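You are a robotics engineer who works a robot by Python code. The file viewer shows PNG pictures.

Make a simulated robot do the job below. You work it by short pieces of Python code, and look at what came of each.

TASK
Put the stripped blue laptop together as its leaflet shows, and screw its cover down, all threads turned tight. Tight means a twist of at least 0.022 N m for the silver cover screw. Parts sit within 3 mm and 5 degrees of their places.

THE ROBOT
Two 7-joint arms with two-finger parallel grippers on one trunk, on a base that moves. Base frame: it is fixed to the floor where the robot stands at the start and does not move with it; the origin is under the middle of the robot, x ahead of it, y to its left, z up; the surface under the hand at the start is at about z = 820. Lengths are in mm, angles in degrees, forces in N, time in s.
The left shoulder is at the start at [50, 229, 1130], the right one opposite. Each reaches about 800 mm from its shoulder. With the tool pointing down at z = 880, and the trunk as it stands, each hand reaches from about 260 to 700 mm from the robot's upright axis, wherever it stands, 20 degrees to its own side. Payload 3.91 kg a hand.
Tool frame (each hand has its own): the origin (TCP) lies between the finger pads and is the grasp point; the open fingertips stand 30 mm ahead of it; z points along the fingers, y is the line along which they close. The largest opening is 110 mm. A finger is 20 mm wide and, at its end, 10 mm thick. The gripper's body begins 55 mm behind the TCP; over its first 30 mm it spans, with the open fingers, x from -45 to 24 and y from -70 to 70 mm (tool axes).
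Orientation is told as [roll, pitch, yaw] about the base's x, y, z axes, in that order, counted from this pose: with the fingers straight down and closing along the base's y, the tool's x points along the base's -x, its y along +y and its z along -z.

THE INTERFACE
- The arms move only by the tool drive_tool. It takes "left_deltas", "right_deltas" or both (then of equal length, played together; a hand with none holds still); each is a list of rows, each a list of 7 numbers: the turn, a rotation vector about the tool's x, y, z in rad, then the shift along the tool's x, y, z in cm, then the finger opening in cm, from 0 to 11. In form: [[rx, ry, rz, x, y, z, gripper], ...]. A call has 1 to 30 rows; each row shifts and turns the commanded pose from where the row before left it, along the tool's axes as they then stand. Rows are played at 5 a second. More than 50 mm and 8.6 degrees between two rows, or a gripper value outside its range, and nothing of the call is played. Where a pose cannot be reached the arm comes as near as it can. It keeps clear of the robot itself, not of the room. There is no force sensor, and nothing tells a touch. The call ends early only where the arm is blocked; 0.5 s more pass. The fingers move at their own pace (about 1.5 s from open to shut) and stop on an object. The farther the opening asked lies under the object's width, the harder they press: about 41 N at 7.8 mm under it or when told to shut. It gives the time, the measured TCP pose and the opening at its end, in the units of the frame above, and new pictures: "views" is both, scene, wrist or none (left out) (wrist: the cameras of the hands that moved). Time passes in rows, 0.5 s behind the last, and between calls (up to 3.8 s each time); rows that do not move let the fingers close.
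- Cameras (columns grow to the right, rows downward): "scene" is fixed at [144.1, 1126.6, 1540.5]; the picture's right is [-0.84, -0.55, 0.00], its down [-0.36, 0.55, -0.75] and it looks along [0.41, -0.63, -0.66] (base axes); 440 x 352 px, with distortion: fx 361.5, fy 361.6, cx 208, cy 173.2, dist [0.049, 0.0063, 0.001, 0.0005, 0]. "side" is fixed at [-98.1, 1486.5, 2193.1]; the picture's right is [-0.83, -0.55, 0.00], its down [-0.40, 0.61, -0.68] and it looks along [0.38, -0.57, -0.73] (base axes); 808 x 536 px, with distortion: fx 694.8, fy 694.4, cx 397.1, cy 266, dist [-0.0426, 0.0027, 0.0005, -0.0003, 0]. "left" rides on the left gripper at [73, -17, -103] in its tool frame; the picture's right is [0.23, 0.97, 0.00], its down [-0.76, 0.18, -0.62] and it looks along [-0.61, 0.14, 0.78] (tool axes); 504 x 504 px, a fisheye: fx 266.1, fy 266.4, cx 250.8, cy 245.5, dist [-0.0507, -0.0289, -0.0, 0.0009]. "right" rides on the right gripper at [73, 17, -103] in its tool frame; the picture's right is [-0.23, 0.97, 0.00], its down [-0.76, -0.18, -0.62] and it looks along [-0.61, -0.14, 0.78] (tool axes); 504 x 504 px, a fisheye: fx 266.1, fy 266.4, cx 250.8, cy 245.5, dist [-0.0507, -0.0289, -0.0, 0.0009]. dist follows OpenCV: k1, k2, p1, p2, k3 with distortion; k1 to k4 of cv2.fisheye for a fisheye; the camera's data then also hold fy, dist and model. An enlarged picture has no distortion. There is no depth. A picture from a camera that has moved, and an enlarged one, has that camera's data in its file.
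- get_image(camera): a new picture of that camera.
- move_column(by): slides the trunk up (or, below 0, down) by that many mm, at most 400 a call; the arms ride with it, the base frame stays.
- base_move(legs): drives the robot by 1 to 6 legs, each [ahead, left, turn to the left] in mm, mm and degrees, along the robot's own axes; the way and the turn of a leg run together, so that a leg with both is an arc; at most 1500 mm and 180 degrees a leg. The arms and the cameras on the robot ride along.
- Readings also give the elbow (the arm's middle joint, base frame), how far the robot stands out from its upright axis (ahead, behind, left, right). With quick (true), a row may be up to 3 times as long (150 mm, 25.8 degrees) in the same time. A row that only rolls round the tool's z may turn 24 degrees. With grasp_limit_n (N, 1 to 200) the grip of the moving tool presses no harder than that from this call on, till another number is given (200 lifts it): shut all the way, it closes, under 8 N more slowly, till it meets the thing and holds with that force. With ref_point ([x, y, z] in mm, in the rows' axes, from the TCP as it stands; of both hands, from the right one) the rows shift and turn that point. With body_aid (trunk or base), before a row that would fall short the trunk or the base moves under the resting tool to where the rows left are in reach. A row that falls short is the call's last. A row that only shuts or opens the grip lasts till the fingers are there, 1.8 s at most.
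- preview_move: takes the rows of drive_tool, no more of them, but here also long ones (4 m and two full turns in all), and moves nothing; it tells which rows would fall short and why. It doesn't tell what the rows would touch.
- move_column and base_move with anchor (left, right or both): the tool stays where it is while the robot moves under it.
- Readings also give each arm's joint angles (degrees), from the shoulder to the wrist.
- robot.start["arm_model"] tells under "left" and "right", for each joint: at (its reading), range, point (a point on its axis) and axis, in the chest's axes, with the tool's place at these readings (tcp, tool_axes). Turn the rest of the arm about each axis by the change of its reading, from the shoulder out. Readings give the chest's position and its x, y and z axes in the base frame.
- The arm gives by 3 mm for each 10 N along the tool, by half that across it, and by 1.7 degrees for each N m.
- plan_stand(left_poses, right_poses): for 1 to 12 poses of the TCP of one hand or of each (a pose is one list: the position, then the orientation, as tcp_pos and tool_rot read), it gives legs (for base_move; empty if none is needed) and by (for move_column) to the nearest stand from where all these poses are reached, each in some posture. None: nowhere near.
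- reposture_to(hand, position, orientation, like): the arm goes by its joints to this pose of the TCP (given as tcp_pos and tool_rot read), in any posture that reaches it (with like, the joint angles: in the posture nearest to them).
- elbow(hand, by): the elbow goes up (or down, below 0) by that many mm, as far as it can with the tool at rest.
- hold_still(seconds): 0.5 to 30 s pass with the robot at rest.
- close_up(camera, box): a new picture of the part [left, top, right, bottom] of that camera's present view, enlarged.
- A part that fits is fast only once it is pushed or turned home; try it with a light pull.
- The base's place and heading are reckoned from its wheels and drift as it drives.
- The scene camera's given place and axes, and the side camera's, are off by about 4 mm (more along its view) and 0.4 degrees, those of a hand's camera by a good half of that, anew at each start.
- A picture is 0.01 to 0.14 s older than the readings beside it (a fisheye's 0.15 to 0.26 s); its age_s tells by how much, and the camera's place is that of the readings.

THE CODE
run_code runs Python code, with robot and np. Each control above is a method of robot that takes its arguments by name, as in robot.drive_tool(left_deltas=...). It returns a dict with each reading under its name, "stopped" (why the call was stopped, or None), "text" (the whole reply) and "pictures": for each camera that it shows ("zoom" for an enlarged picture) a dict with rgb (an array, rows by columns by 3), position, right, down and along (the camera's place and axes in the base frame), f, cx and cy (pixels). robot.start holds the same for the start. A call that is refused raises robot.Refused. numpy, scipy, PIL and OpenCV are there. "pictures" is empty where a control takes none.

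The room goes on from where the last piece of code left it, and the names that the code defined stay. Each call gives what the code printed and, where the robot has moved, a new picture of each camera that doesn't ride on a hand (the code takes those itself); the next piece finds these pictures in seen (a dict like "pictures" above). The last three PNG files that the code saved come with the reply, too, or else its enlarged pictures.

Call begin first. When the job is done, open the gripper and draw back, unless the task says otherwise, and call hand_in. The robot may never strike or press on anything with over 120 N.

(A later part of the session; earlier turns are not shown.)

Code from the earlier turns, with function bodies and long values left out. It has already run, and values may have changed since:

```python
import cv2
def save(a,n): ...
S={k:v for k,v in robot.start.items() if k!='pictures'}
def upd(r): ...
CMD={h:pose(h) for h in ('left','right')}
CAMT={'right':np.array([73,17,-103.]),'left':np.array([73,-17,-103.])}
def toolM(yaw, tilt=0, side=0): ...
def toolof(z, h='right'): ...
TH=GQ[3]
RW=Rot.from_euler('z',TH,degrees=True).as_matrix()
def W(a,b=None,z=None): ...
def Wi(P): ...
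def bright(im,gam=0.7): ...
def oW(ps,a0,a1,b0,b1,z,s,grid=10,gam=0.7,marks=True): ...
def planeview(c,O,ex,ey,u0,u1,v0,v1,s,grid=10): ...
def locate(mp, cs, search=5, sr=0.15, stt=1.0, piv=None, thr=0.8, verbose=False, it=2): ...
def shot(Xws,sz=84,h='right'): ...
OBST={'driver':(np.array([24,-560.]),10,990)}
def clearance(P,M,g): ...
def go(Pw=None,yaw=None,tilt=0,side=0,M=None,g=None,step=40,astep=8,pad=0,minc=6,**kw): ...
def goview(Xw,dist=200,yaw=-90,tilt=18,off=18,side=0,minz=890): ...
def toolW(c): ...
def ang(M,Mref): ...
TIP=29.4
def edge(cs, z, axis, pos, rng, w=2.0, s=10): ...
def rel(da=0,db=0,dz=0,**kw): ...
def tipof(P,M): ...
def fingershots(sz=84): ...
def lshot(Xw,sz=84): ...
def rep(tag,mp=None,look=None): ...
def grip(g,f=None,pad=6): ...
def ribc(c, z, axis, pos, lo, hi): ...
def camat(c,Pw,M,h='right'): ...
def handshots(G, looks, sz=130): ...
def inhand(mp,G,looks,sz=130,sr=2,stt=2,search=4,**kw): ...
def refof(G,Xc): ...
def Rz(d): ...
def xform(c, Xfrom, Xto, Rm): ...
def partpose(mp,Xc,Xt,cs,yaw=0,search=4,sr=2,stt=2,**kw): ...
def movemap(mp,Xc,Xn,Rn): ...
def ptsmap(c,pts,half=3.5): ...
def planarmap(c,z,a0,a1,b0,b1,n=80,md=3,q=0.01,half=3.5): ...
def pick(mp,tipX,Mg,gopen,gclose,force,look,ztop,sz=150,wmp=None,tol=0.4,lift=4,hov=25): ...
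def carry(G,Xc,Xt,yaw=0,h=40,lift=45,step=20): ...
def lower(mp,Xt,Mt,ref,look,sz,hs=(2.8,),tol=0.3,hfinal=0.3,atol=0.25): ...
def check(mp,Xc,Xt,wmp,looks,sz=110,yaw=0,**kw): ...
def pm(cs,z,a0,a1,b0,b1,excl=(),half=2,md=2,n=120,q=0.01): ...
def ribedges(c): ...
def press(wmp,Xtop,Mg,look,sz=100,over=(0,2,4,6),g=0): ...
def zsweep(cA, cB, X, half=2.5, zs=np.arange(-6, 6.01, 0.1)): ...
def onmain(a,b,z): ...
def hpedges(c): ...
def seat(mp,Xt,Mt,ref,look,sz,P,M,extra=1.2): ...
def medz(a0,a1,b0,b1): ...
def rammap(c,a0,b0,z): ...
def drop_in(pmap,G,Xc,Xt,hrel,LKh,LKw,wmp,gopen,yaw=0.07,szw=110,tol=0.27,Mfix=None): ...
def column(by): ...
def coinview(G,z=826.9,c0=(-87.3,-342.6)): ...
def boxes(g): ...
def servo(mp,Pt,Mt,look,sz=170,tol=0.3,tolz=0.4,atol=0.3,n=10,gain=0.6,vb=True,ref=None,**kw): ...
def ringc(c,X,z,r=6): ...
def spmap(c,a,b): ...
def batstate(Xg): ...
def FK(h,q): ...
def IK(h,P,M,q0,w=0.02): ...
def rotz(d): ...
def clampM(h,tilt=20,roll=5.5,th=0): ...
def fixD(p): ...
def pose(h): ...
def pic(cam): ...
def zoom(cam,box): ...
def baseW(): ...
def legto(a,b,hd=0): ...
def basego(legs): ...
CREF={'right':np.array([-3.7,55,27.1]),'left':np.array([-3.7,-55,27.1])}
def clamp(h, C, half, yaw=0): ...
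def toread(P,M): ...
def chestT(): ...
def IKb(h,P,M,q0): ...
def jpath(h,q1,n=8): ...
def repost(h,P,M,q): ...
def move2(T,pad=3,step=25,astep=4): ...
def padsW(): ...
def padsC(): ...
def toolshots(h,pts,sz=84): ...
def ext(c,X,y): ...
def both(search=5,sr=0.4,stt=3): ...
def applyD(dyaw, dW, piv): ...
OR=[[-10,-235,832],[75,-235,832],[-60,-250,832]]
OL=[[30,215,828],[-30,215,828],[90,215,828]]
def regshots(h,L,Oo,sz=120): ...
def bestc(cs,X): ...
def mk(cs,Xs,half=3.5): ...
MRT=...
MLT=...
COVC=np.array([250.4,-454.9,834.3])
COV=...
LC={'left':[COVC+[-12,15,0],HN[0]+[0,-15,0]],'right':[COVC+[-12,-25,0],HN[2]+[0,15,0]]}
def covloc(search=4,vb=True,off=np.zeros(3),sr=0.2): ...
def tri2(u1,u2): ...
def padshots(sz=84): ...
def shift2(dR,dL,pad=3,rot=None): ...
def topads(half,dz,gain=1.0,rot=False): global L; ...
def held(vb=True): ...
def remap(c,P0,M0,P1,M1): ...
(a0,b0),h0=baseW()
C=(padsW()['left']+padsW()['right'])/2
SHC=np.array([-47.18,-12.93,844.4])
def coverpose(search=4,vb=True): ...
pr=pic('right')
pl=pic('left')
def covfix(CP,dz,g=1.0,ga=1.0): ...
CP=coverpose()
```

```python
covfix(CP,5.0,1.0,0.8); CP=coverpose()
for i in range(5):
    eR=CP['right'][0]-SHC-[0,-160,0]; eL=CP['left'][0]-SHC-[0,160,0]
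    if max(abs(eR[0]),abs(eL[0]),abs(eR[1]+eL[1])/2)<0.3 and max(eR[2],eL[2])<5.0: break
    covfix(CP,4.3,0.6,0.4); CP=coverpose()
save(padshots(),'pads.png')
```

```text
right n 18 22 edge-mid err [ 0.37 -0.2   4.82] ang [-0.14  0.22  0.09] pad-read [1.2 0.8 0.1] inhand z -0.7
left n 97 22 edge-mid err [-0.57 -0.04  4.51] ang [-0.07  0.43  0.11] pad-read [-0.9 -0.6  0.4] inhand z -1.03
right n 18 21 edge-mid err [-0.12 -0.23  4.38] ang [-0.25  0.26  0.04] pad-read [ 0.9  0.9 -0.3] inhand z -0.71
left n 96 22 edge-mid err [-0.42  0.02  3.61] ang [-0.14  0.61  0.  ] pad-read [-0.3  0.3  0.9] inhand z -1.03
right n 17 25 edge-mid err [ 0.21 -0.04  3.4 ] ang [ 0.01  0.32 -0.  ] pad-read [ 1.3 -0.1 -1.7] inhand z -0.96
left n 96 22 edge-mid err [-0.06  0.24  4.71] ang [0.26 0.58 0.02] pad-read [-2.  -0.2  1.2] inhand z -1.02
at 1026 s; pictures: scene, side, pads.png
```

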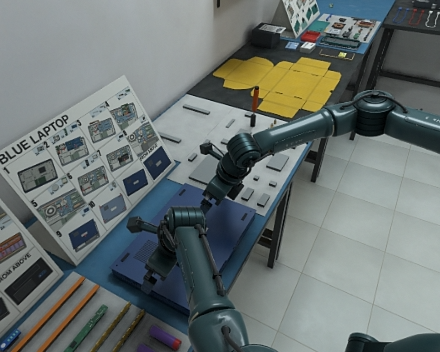

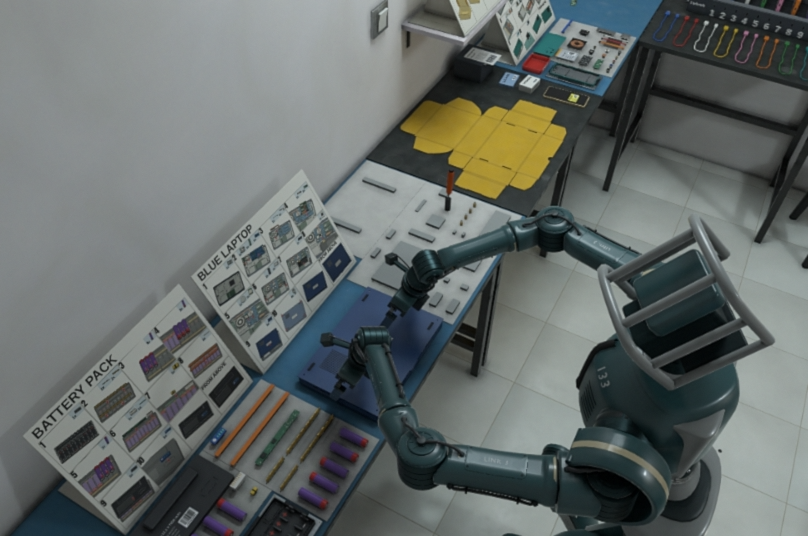

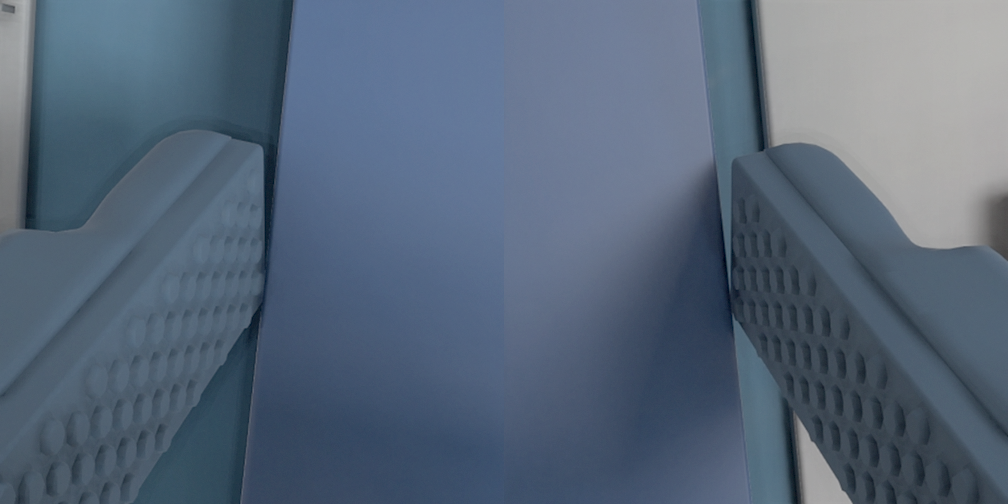

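```python
T={}
for h,s in(('right',-1),('left',1)): T[h]=(CMD[h][0]+RW@np.array([0,s*7.5,0]),CMD[h][1])
move2(T,pad=3,step=1.3)
shift2([0,-2,12],[0,2,12])
for h in CMD: CMD[h]=pose(h)
COV2=[(X-COVC+SHC,t) for X,t in COV]
def coverrest():
    out={}
    for h,m,O in(('right',MRT,OR),('left',MLT,OL)):
        cs=shot(O+[X-COVC+SHC for X in LC[h]],110,h)
        c,n,e=locate(m,cs,search=4,sr=0.15,stt=3,it=3,thr=0.75); s=-1 if h=='right' else 1
        pv=W(SHC+[0,s*160,0])
        c2,n2,e2=locate(COV2,c[3:],search=4,sr=0.5,stt=3,it=3,thr=0.75,piv=pv)
        print(h,n,n2,'cover edge-mid offset',(-RW.T@e2[3:]).round(2),'ang',(-RW.T@e2[:3]).round(2)); out[h]=c
    return out
C2=coverrest()
save(np.hstack([oW(C2['left'][4],35,70,115,155,844.4,14),oW(C2['right'][4],35,70,-180,-140,844.4,14)]),'o.png')
```

```text
right 14 27 cover edge-mid offset [ 0.25 -0.41  1.33] ang [-0.09 -0.05 -0.01]
left 92 19 cover edge-mid offset [-0.   -0.01  0.92] ang [-0.01  0.25 -0.08]
at 1029 s; pictures: scene, side, o.png
```

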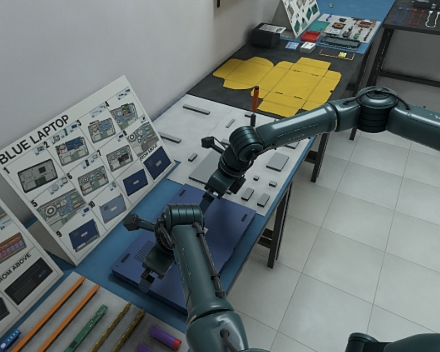

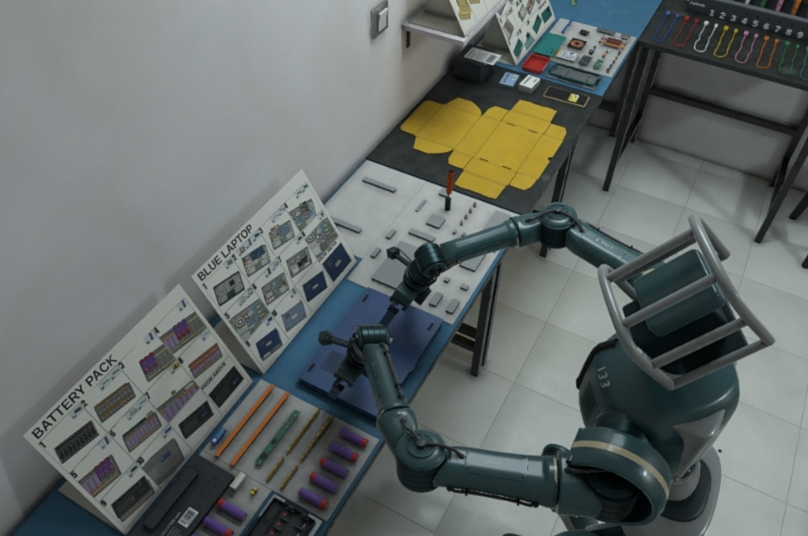

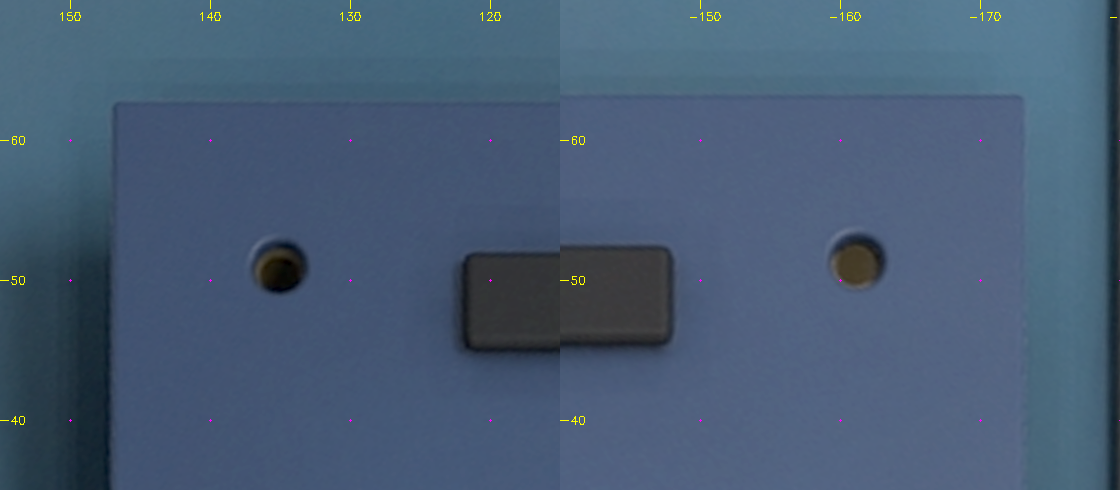

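```python
move2({h:clamp(h,[-120,-13,960],260) for h in('right','left')},step=40)
go([-250,-200,980],yaw=-90,tilt=0)
go([-260,-120,950],yaw=0,tilt=-25)
go([-250,-60,875],yaw=0,tilt=-58,pad=3)
print(S['right_joint angles'])
p=pic('right'); print(Wi(p['position']))
cs=shot([[-157,-150,838],[-157,-80,838],[-157,-13,838],[-157,60,838],[-157,125,838]],84)
save(np.vstack([planeview(cs,W(-157.2,0,0),RW@[0,-1,0],np.array([0,0,-1.]),u0,u0+170,-858,-818,8) for u0 in(-155,10)]),'front.png')
save(bright(p['rgb'][::-1,::-1].copy()),'full.png')
```

```text
[87.8, 19.8, -119.4, 125.0, -163.4, 93.4, -59.9]
[-378.542  -46.389  867.2  ]
at 1038 s; pictures: scene, side, front.png, full.png
```

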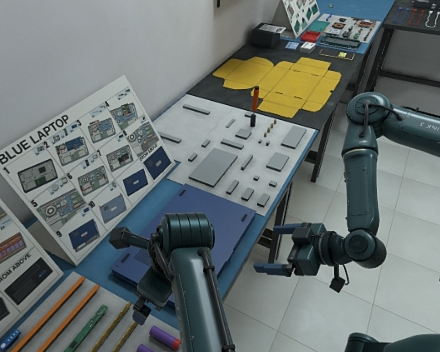

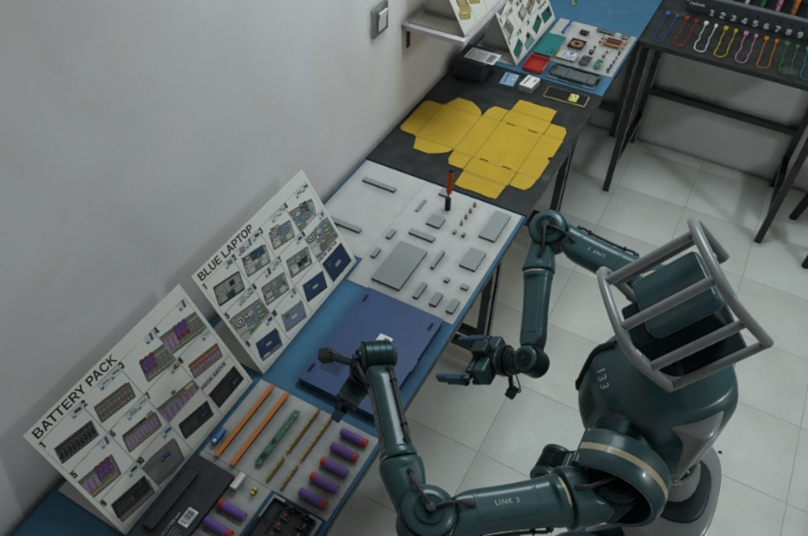

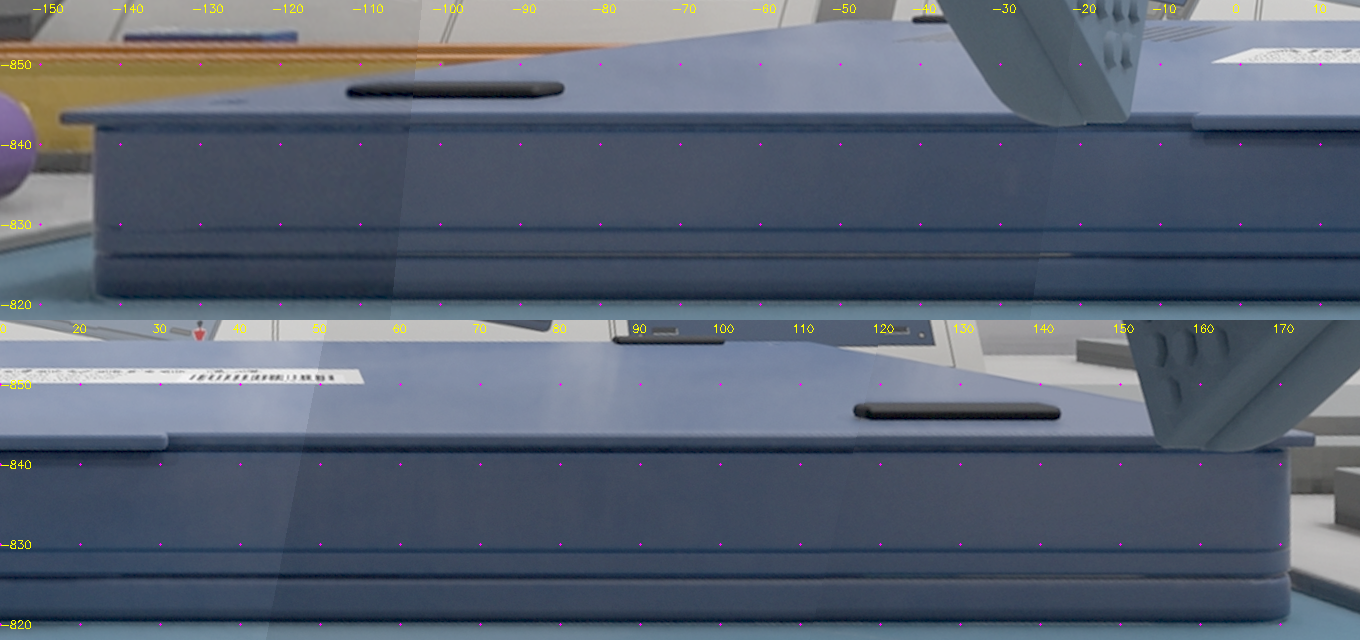

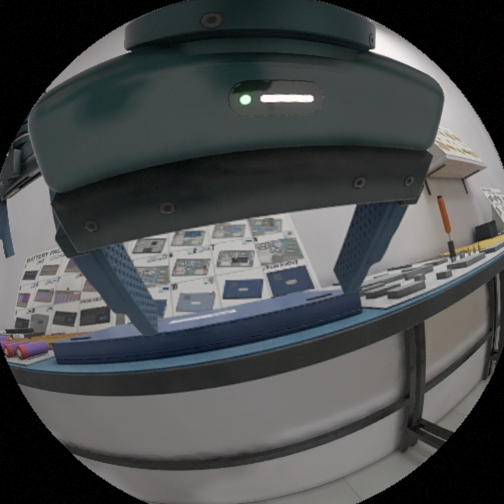

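```python
go([-270,-120,930],yaw=0,tilt=-25)
go([-300,-200,950],yaw=-90,tilt=10)
column(80)
P=W(-310,290,1010); M=toolM(-90+TH,-65)
q,e=IKb('left',P,M,[72,91,-93,111,154,-61,-100]); print(q.round(0),e); jpath('left',q)
print(S['right_joint angles'],Wi(pose('right')[0]))
```

```text
[-143.1, 644.7, 1202.7] [-423.0, 80.0]
[  73.   84.  -92.  100.  155.  -68. -101.] 0.003192847625211354
[-126.  194. 1073.] elb [-402.  423. 1231.] z [ 0.34 -0.08 -0.94]
[-158.  212. 1041.] elb [-422.  445. 1216.] z [ 0.18 -0.2  -0.96]
[-192.  226. 1017.] elb [-445.  465. 1203.] z [ 0.05 -0.34 -0.94]
[-223.  238. 1003.] elb [-471.  482. 1193.] z [-0.05 -0.47 -0.88]
[-252.  249.  996.] elb [-498.  497. 1186.] z [-0.11 -0.61 -0.79]
[-276.  260.  996.] elb [-527.  510. 1183.] z [-0.12 -0.73 -0.67]
[-295.  274. 1001.] elb [-557.  519. 1183.] z [-0.08 -0.83 -0.55]
[-310.  290. 1010.] elb [-588.  525. 1187.] z [ 0.   -0.91 -0.42]
[97.4, 59.1, -95.7, 122.1, -82.0, 79.4, -27.3] [-302.701 -203.002 1030.1  ]
at 1045 s; pictures: scene, side
```

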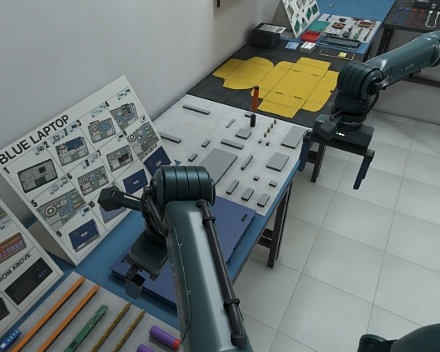

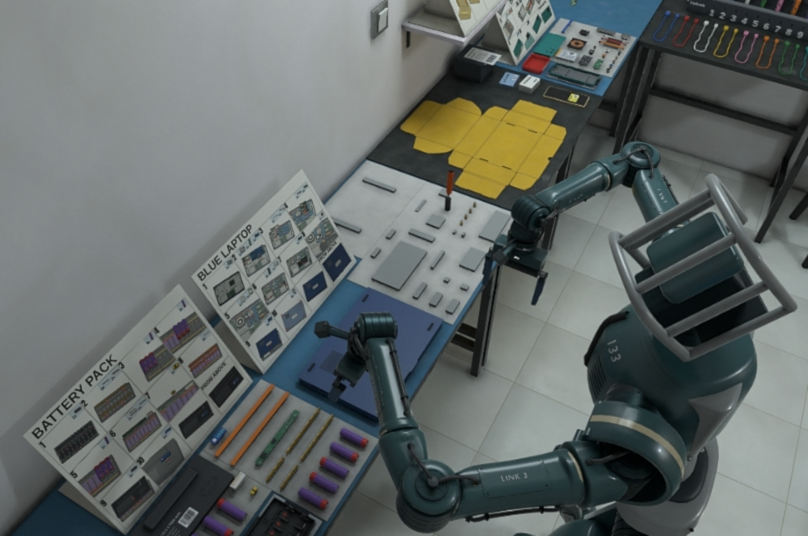

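```python
repost('left',P,M,q)
basego([legto(-420,-10)])
go([-45,-110,960],yaw=-90,tilt=15,pad=3)
cs=shot(OR+[SHC+[-12,-15,0],SHC+[98,-135,0],SHC+[-98,-135,0]],110)
c,n,e=locate(MRT,cs,search=9,sr=0.5,stt=8,it=3,thr=0.7,verbose=True)
c,n,e=locate(COV2,cs,search=9,sr=0.5,stt=8,it=3,thr=0.7,verbose=True)
save(oW(cs,-170,100,-330,30,844.4,3,grid=20),'o.png')
```

```text
left None [-309.9  290.2 1010.4] [-310.  290. 1010.] [68.6, 84.0, -87.9, 100.1, 154.2, -67.5, -100.9]
base (array([-414.313,   -8.449]), np.float64(0.37182521132690205)) None
locate n 3 of 3 med 0.069 e [-0.01 -0.    0.    0.2  -0.33  0.03]
locate n 61 of 61 med 0.008 e [ 0.05  0.14  0.38 -0.54  0.59 -1.15]
at 1051 s; pictures: scene, side, o.png
```

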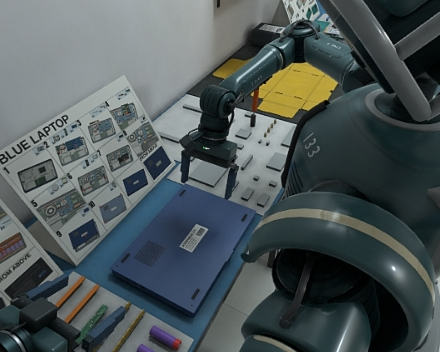

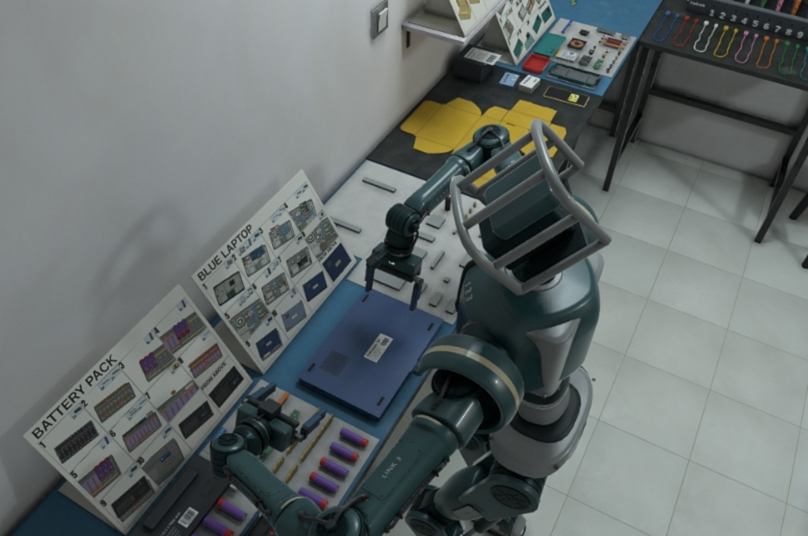

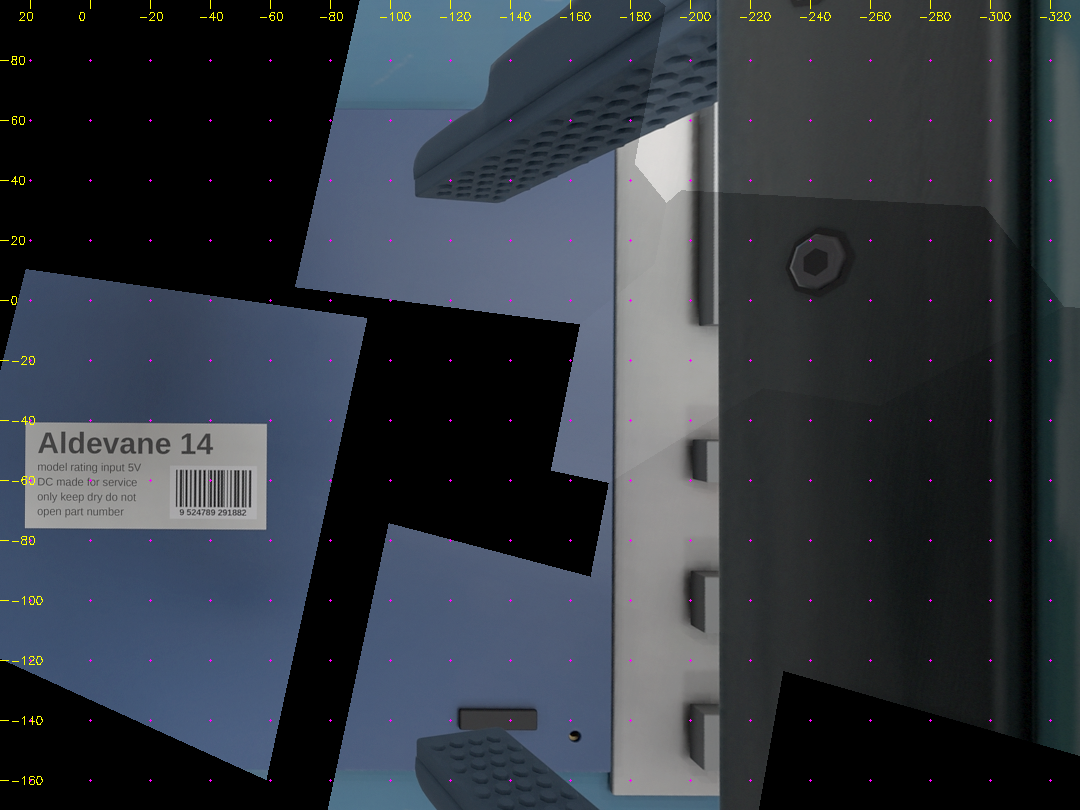

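```python
applyD(0.35,[-0.3,0.4],[-45,-10,0])
HOL=[np.array([a,b,844.4]) for a,b in[(50.85,135.05),(-145.15,135.05),(-145.2,-160.9),(50.8,-160.9)]]
ims=[];HV=[]
for X in HOL:
    goview(X,165,-90,12,12,minz=885); upd(robot.hold_still(seconds=0.5))
    cs=shot([X,X+[0,-25*np.sign(X[1]),0]],84); HV.append(cs); print(Wi(cs[0]['position']).round(1),S['right_joint angles'])
    ims.append(oW(cs[0],X[0]-6,X[0]+6,X[1]-6,X[1]+6,844.4,28,grid=2,gam=0.55))
save(np.hstack(ims),'holes.png')
save(np.hstack([oW(cs,X[0]-20,X[0]+20,X[1]-45 if X[1]>0 else X[1]-20,X[1]+20 if X[1]>0 else X[1]+45,844.4,5,grid=10,gam=0.55) for cs,X in zip(HV,HOL)]),'corners.png')
```

```text
[  58.   133.2 1007.9] [79.1, 2.9, -99.3, 74.3, -94.2, 66.2, -17.7]
[-137.2  135.2 1006.1] [79.4, 2.9, -106.3, 111.7, -111.2, 67.5, 23.7]
[-137.7 -164.2 1010.9] [90.1, 67.7, -124.8, 139.8, -114.9, 56.7, -13.6]
[  57.6 -161.5 1008.5] [90.7, 48.4, -114.3, 99.5, -84.9, 57.3, -42.1]
at 1060 s; pictures: scene, side, holes.png, corners.png
```

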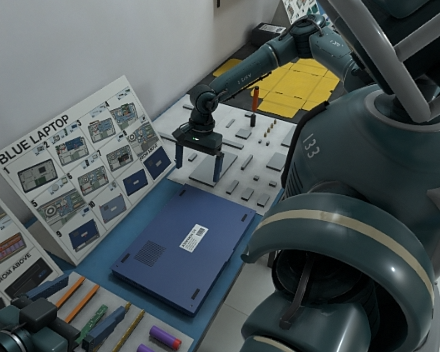

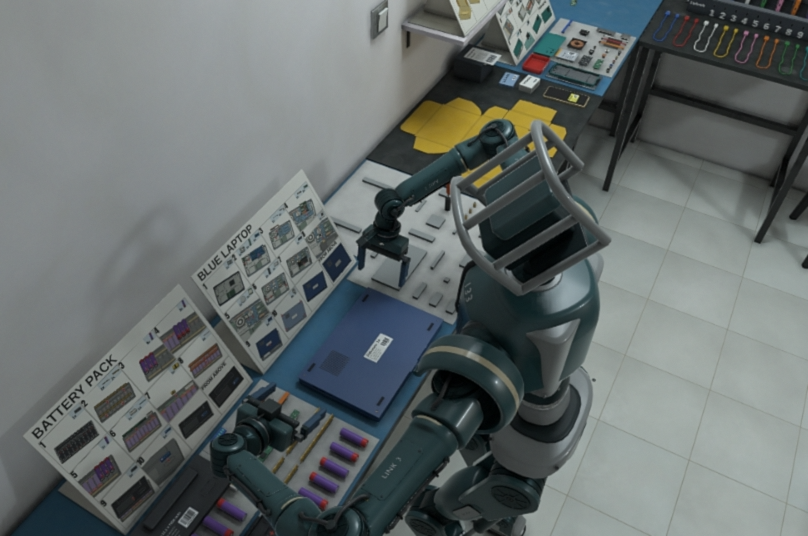

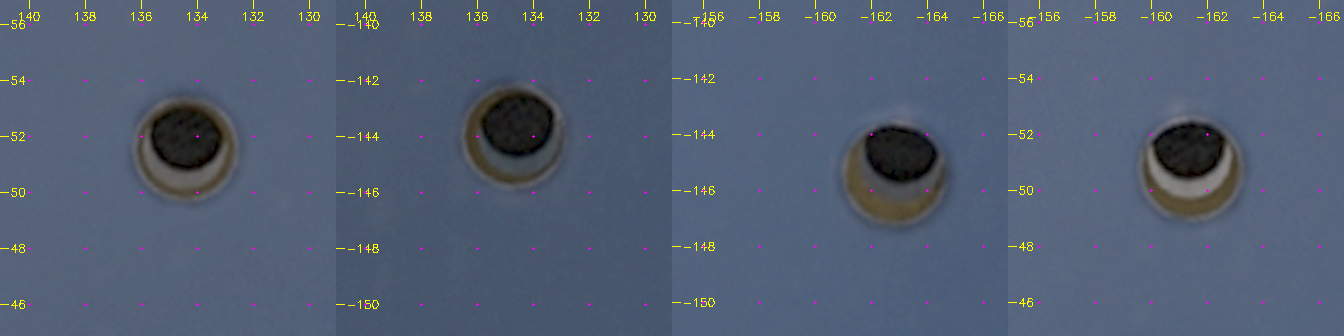

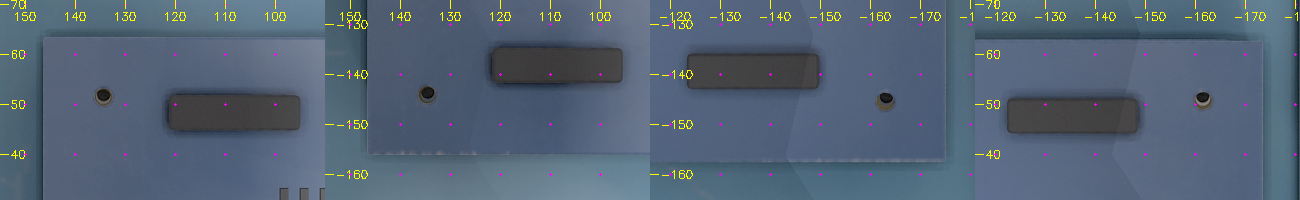

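```python
print(OBST)
SC0=[np.array([-40.5,b,840.]) for b in(-521,-550,-579,-608)]
go([-80,-350,980],yaw=-130,tilt=10)
goview([-40.5,-565,840],175,-180,0,0,minz=885); upd(robot.hold_still(seconds=0.5))
SV=shot(SC0,84); print(Wi(SV[0]['position']).round(1),S['right_joint angles'])
save(np.hstack([oW(c,X[0]-7,X[0]+7,X[1]-7,X[1]+7,840,26,grid=2,gam=0.6) for c,X in zip(SV,SC0)]),'screws.png')
save(cv2.resize(bright(pic('right')['rgb']),None,fx=1.6,fy=1.6),'full.png')
```

```text
{'driver': (array([  24., -560.]), 9, 977)}
[ -40.  -562.4 1014.3] [99.7, 101.3, -116.1, 103.4, -96.2, 74.4, 3.9]
at 1064 s; pictures: scene, side, screws.png, full.png
```

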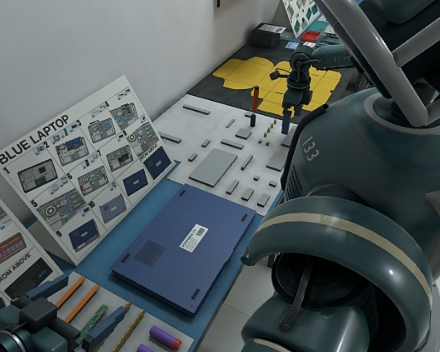

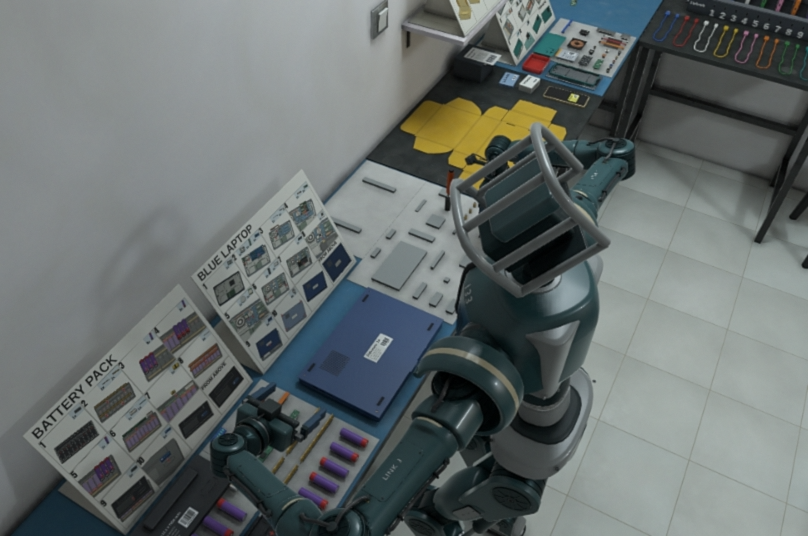

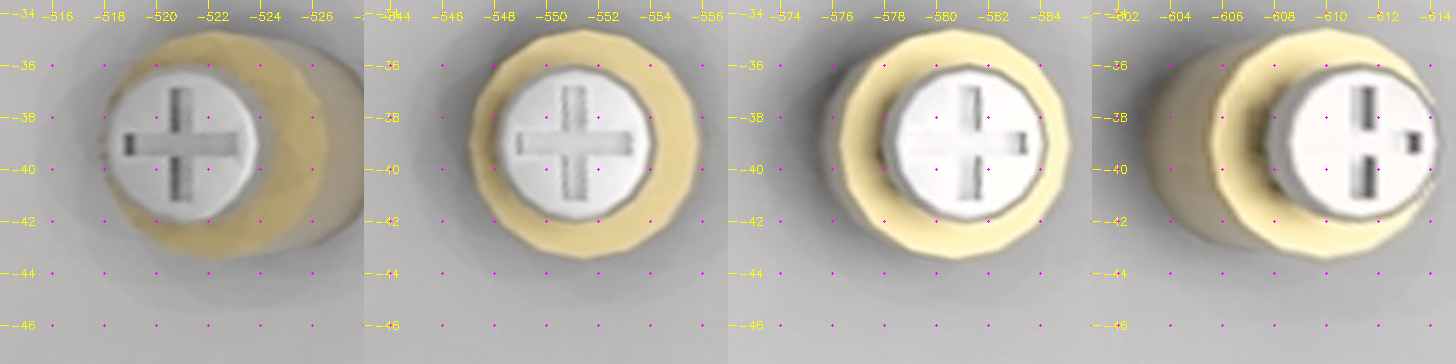

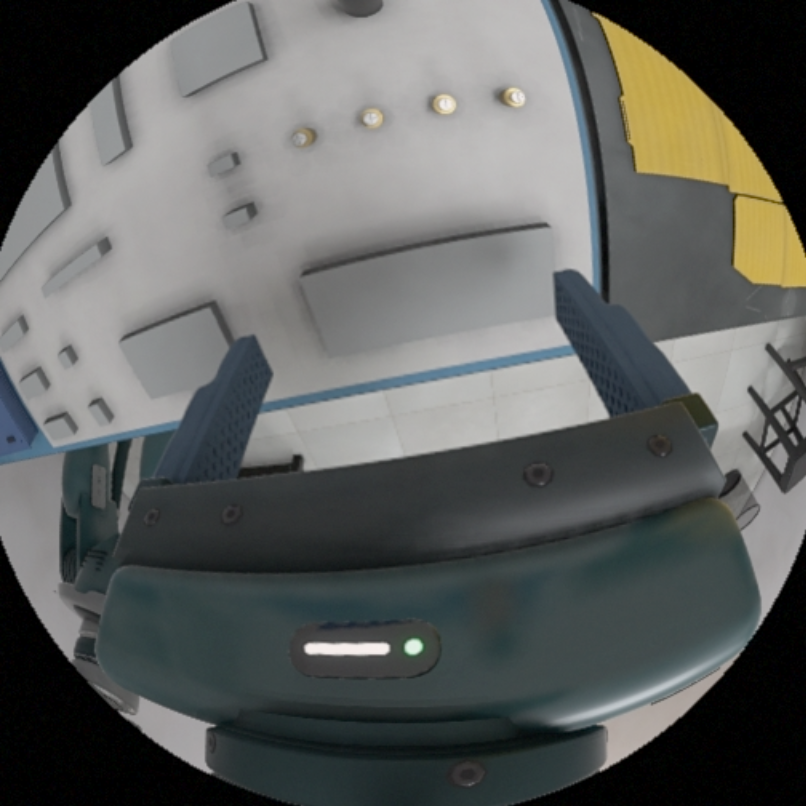

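```python
def campose(camW,yaw,tilt,h='right'):
    M=toolM(yaw+TH,tilt); return W(camW)-M@CAMT[h],M
q0=S['right_joint angles']
for cam,yaw,tilt in[([-190,-480,880],-30,-52),([-150,-420,885],-50,-52),([-100,-380,885],-70,-52),([-200,-565,880],0,-52),([-220,-565,940],-180,75),([-180,-680,880],30,-52)]:
    P,M=campose(cam,yaw,tilt)
    best=min([IKb('right',P,M,qq) for qq in(q0,[90,70,-110,120,-140,90,-90],[60,70,-90,120,-100,90,-100])],key=lambda s:s[1]); print(cam,yaw,tilt,Wi(P).round(0),best[0].round(0),round(best[1],1),{k:round(v) for k,v in clearance(P,M,110).items()})
```

```text
[-190, -480, 880] -30 -52 [ -89. -558.  874.] [ 121.  128. -144.  117. -161.   36. -123.] 12.7 {'driver': 60, 'leaf': 999}
[-150, -420, 885] -50 -52 [ -81. -528.  879.] [ -63.  144.  -15.  122. -161.   62.   -2.] 20.9 {'driver': 54, 'leaf': 999}
[-100, -380, 885] -70 -52 [ -72. -505.  879.] [  75.   80. -118.  120. -160.   89.  -46.] 0.0 {'driver': 46, 'leaf': 999}
[-200, -565, 880] 0 -52 [ -73. -582.  874.] [  89.  109. -130.   99. -161.   -5. -121.] 0.0 {'driver': 66, 'leaf': 999}
[-220, -565, 940] -180 75 [-139. -548.  843.] [  64.   94. -144.   96.  -90.  -65.   -4.] 0.1 {'driver': 129, 'leaf': 999}
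[-180, -680, 880] 30 -52 [ -62. -631.  874.] [  91.   92. -139.   63.    7.   51.   63.] 0.0 {'driver': 79, 'leaf': 999}
at 1064 s; pictures: none, as the robot has not moved
```

```python
go([-110,-470,960],yaw=-120,tilt=0)
go([-90,-460,950],yaw=-70,tilt=-25)
P,M=campose([-110,-350,892],-70,-52); go(Wi(P),M=M,pad=3); print(S['right_joint angles'])
pts=[np.array([-39,b,840.]) for b in(-522,-551,-580,-609)]
SS=shot(pts[:1]+pts[2:3]+[[24,-560,870],[24,-560,935]],84); print(Wi(SS[0]['position']).round(1))
def sideview(cs,X,hw,z0,z1,s,grid=2):
    c=cs[0] if isinstance(cs,list) else cs
    d=W(X)-c['position']; d[2]=0; d/=np.linalg.norm(d); ex=np.array([d[1],-d[0],0]); O=W(X[0],X[1],0)
    return planeview(cs,O,ex,np.array([0,0,-1.]),-hw,hw,-z1,-z0,s,grid)
save(np.hstack([sideview(SS[:2],X,7,820,852,24) for X in pts]),'screws.png')
save(np.hstack([sideview(SS[2:],np.array([24,-560,0]),20,815,985,5,10),cv2.resize(bright(pic('right')['rgb'][::-1,::-1].copy()),(850,850))]),'drv.png')
```

```text
[83.1, 76.8, -126.4, 125.3, -157.9, 94.8, -41.4]
[-110.5 -351.7  893. ]
at 1070 s; pictures: scene, side, screws.png, drv.png
```

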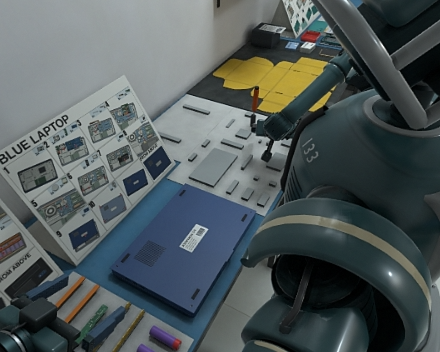

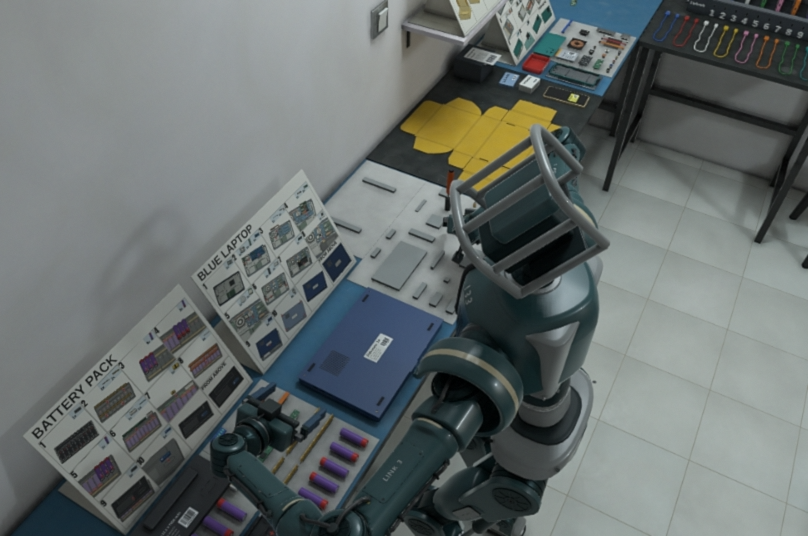

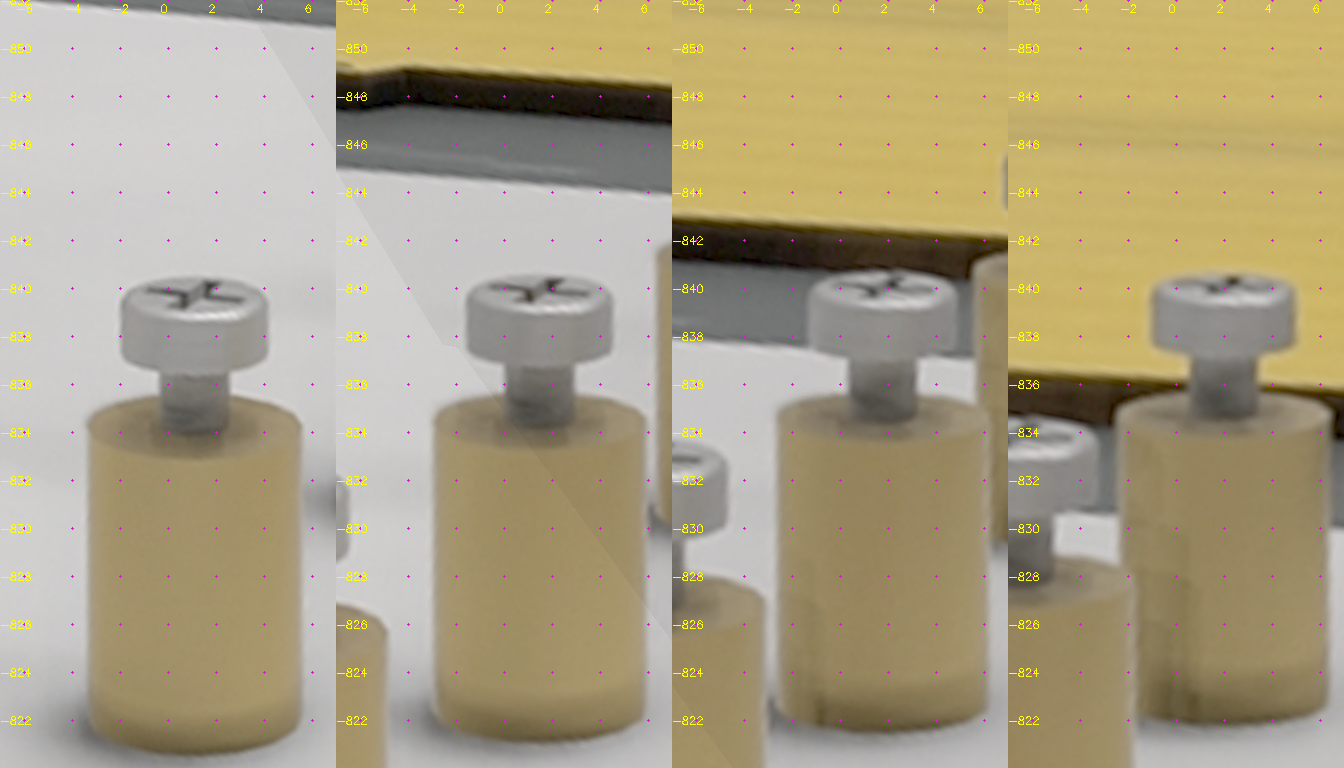

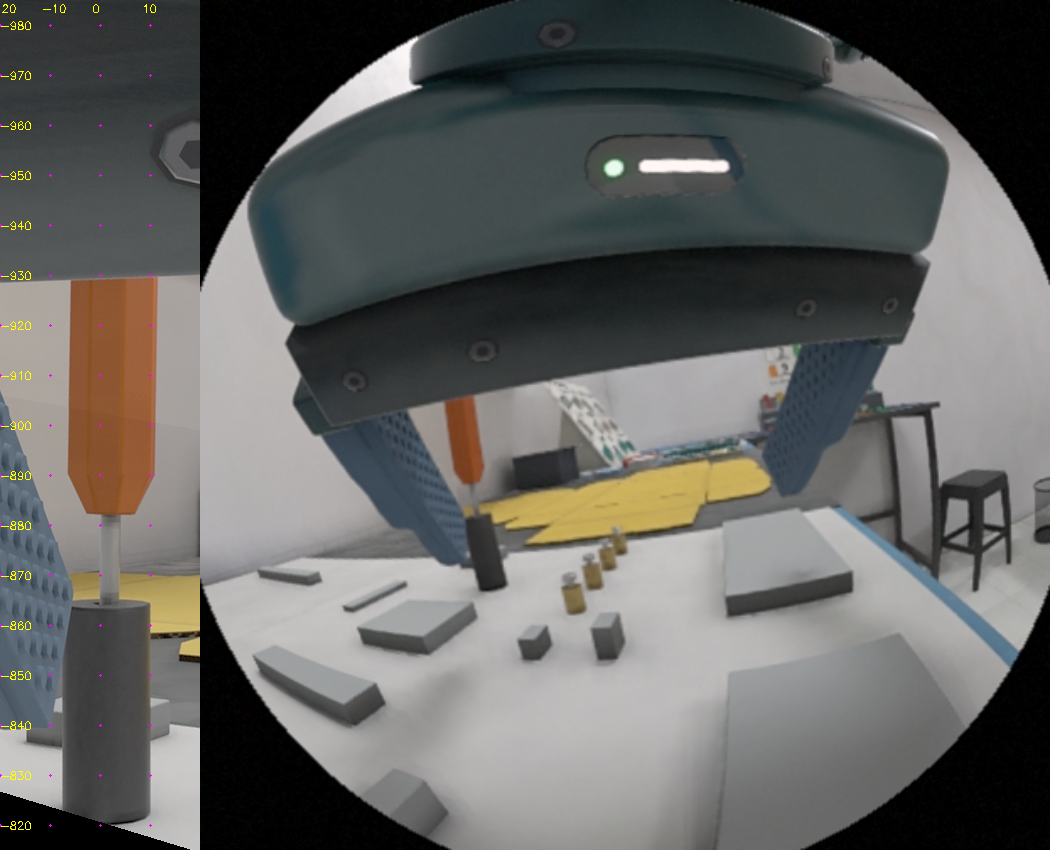

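```python
go([-90,-460,950],yaw=-70,tilt=-25)
go([-110,-470,960],yaw=-120,tilt=0)
goview([-40.5,-560,840],185,-180,0,0,minz=885); upd(robot.hold_still(seconds=0.5))
SV=shot(SC0+[[-50,-481,834],[-100,-520,833],[-100,-620,833],[0,-480,833],[24,-560,865]],84); print(Wi(SV[0]['position']).round(1))
save(oW(SV,-130,40,-650,-440,832.6,5,grid=10),'o.png')
save(np.hstack([oW(c,X[0]-7,X[0]+7,X[1]-7,X[1]+7,841,26,grid=2,gam=0.9) for c,X in zip(SV,SC0)]),'screws.png')
for X in SC0:
    print(X,[(y,round(clearance(W(X[0],X[1],867.5),toolM(y+TH),30)['driver'])) for y in range(-180,1,15)])
```

```text
[ -40.6 -559.3 1024.7]
[ -40.5 -521.   840. ] [(-180, -6), (-165, 9), (-150, 2), (-135, -8), (-120, -6), (-105, -9), (-90, 5), (-75, 20), (-60, 15), (-45, 18), (-30, 20), (-15, 17), (0, 15)]
[ -40.5 -550.   840. ] [(-180, -9), (-165, -9), (-150, -4), (-135, 5), (-120, -9), (-105, -9), (-90, -9), (-75, -8), (-60, 7), (-45, 7), (-30, 6), (-15, 10), (0, 10)]
[ -40.5 -579.   840. ] [(-180, 5), (-165, -9), (-150, -9), (-135, -9), (-120, 1), (-105, 1), (-90, -9), (-75, -9), (-60, -9), (-45, -2), (-30, 12), (-15, 7), (0, 10)]
[ -40.5 -608.   840. ] [(-180, 30), (-165, 16), (-150, -5), (-135, -9), (-120, -9), (-105, 5), (-90, 14), (-75, -4), (-60, -1), (-45, -1), (-30, -2), (-15, 16), (0, 21)]
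at 1076 s; pictures: scene, side, o.png, screws.png
```

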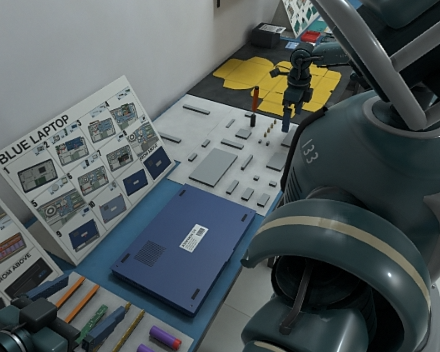

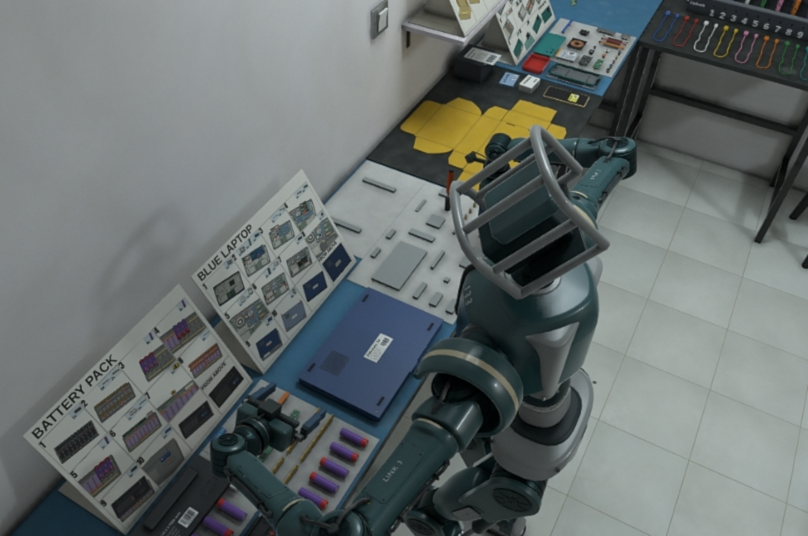

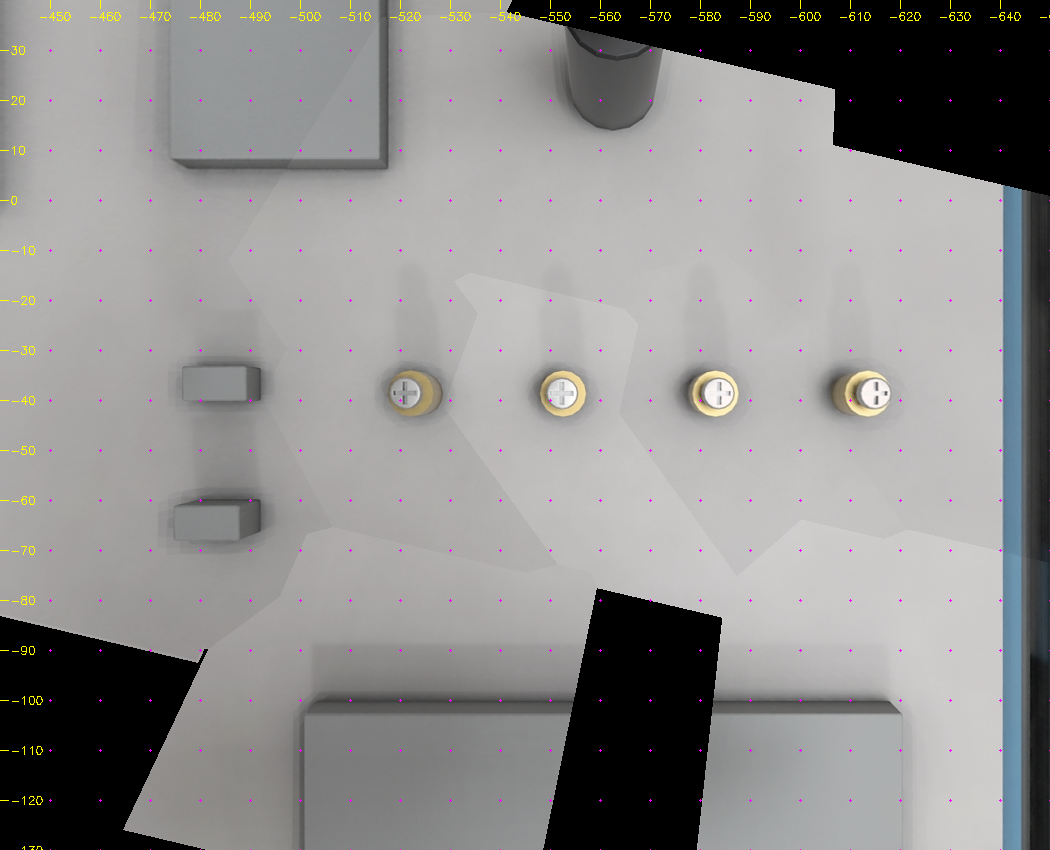

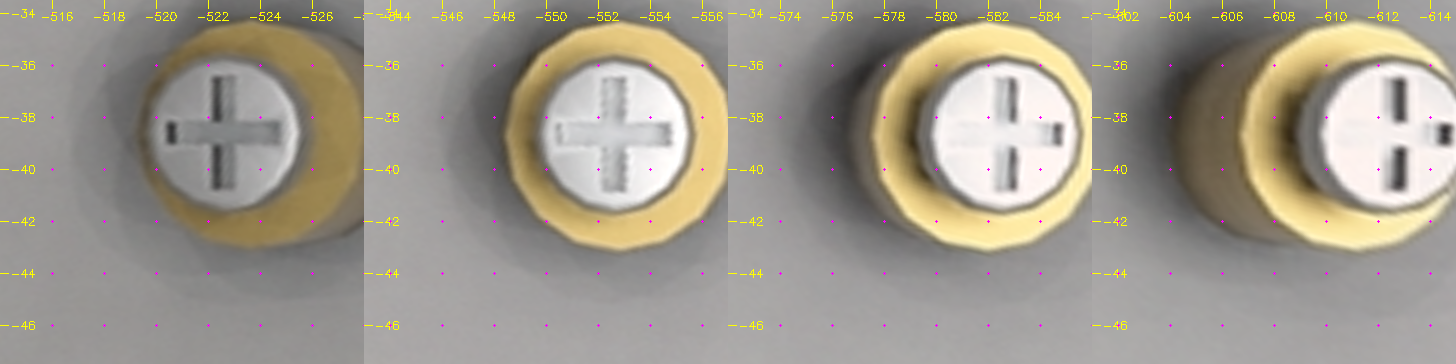

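```python
SCR=[np.array([-38.6,b,841.0]) for b in(-522.6,-552.6,-582.65,-612.7)]
OBST['driver']=(np.array([23.5,-562.5]),9,977)
MS0=mk(SV,SCR,2.0)+mk(SV,[[8.2,-474.3,832.6],[8.2,-517.2,832.6],[-33.3,-476.5,832.6],[-40,-476.5,832.6],[-40,-489,832.6],[-33.3,-489,832.6],[-102.5,-501,832.6],[-102.5,-620,832.6]],2.5)
go([-110,-490,960],yaw=-120,g=18)
go([-110,-490,940],yaw=-20)
go([-38.6,-522.6,841+TIP+25],yaw=-20,pad=3); print(S['right_joint angles'])
cs=shot([SCR[0],SCR[2],[-15,-490,833]],100)
c,n,e=locate(MS0,cs,search=4,sr=0.15,stt=2,thr=0.6,verbose=True)
save(oW(c,-70,40,-630,-460,832.6,6,grid=10),'o.png')
save(np.hstack([oW(c,X[0]-7,X[0]+7,X[1]-7,X[1]+7,841,26,grid=2,gam=0.9) for X in SCR]),'screws.png')
save(cv2.resize(bright(pic('right')['rgb']),None,fx=1.6,fy=1.6),'full.png')
```

```text
[80.9, 85.7, -101.0, 93.2, -91.8, 70.2, -151.6]
locate n 2 of 3 med 0.004 e [-0.   -0.02 -0.01  0.99 -0.63  0.27]
at 1084 s; pictures: scene, side, o.png, screws.png, full.png
```

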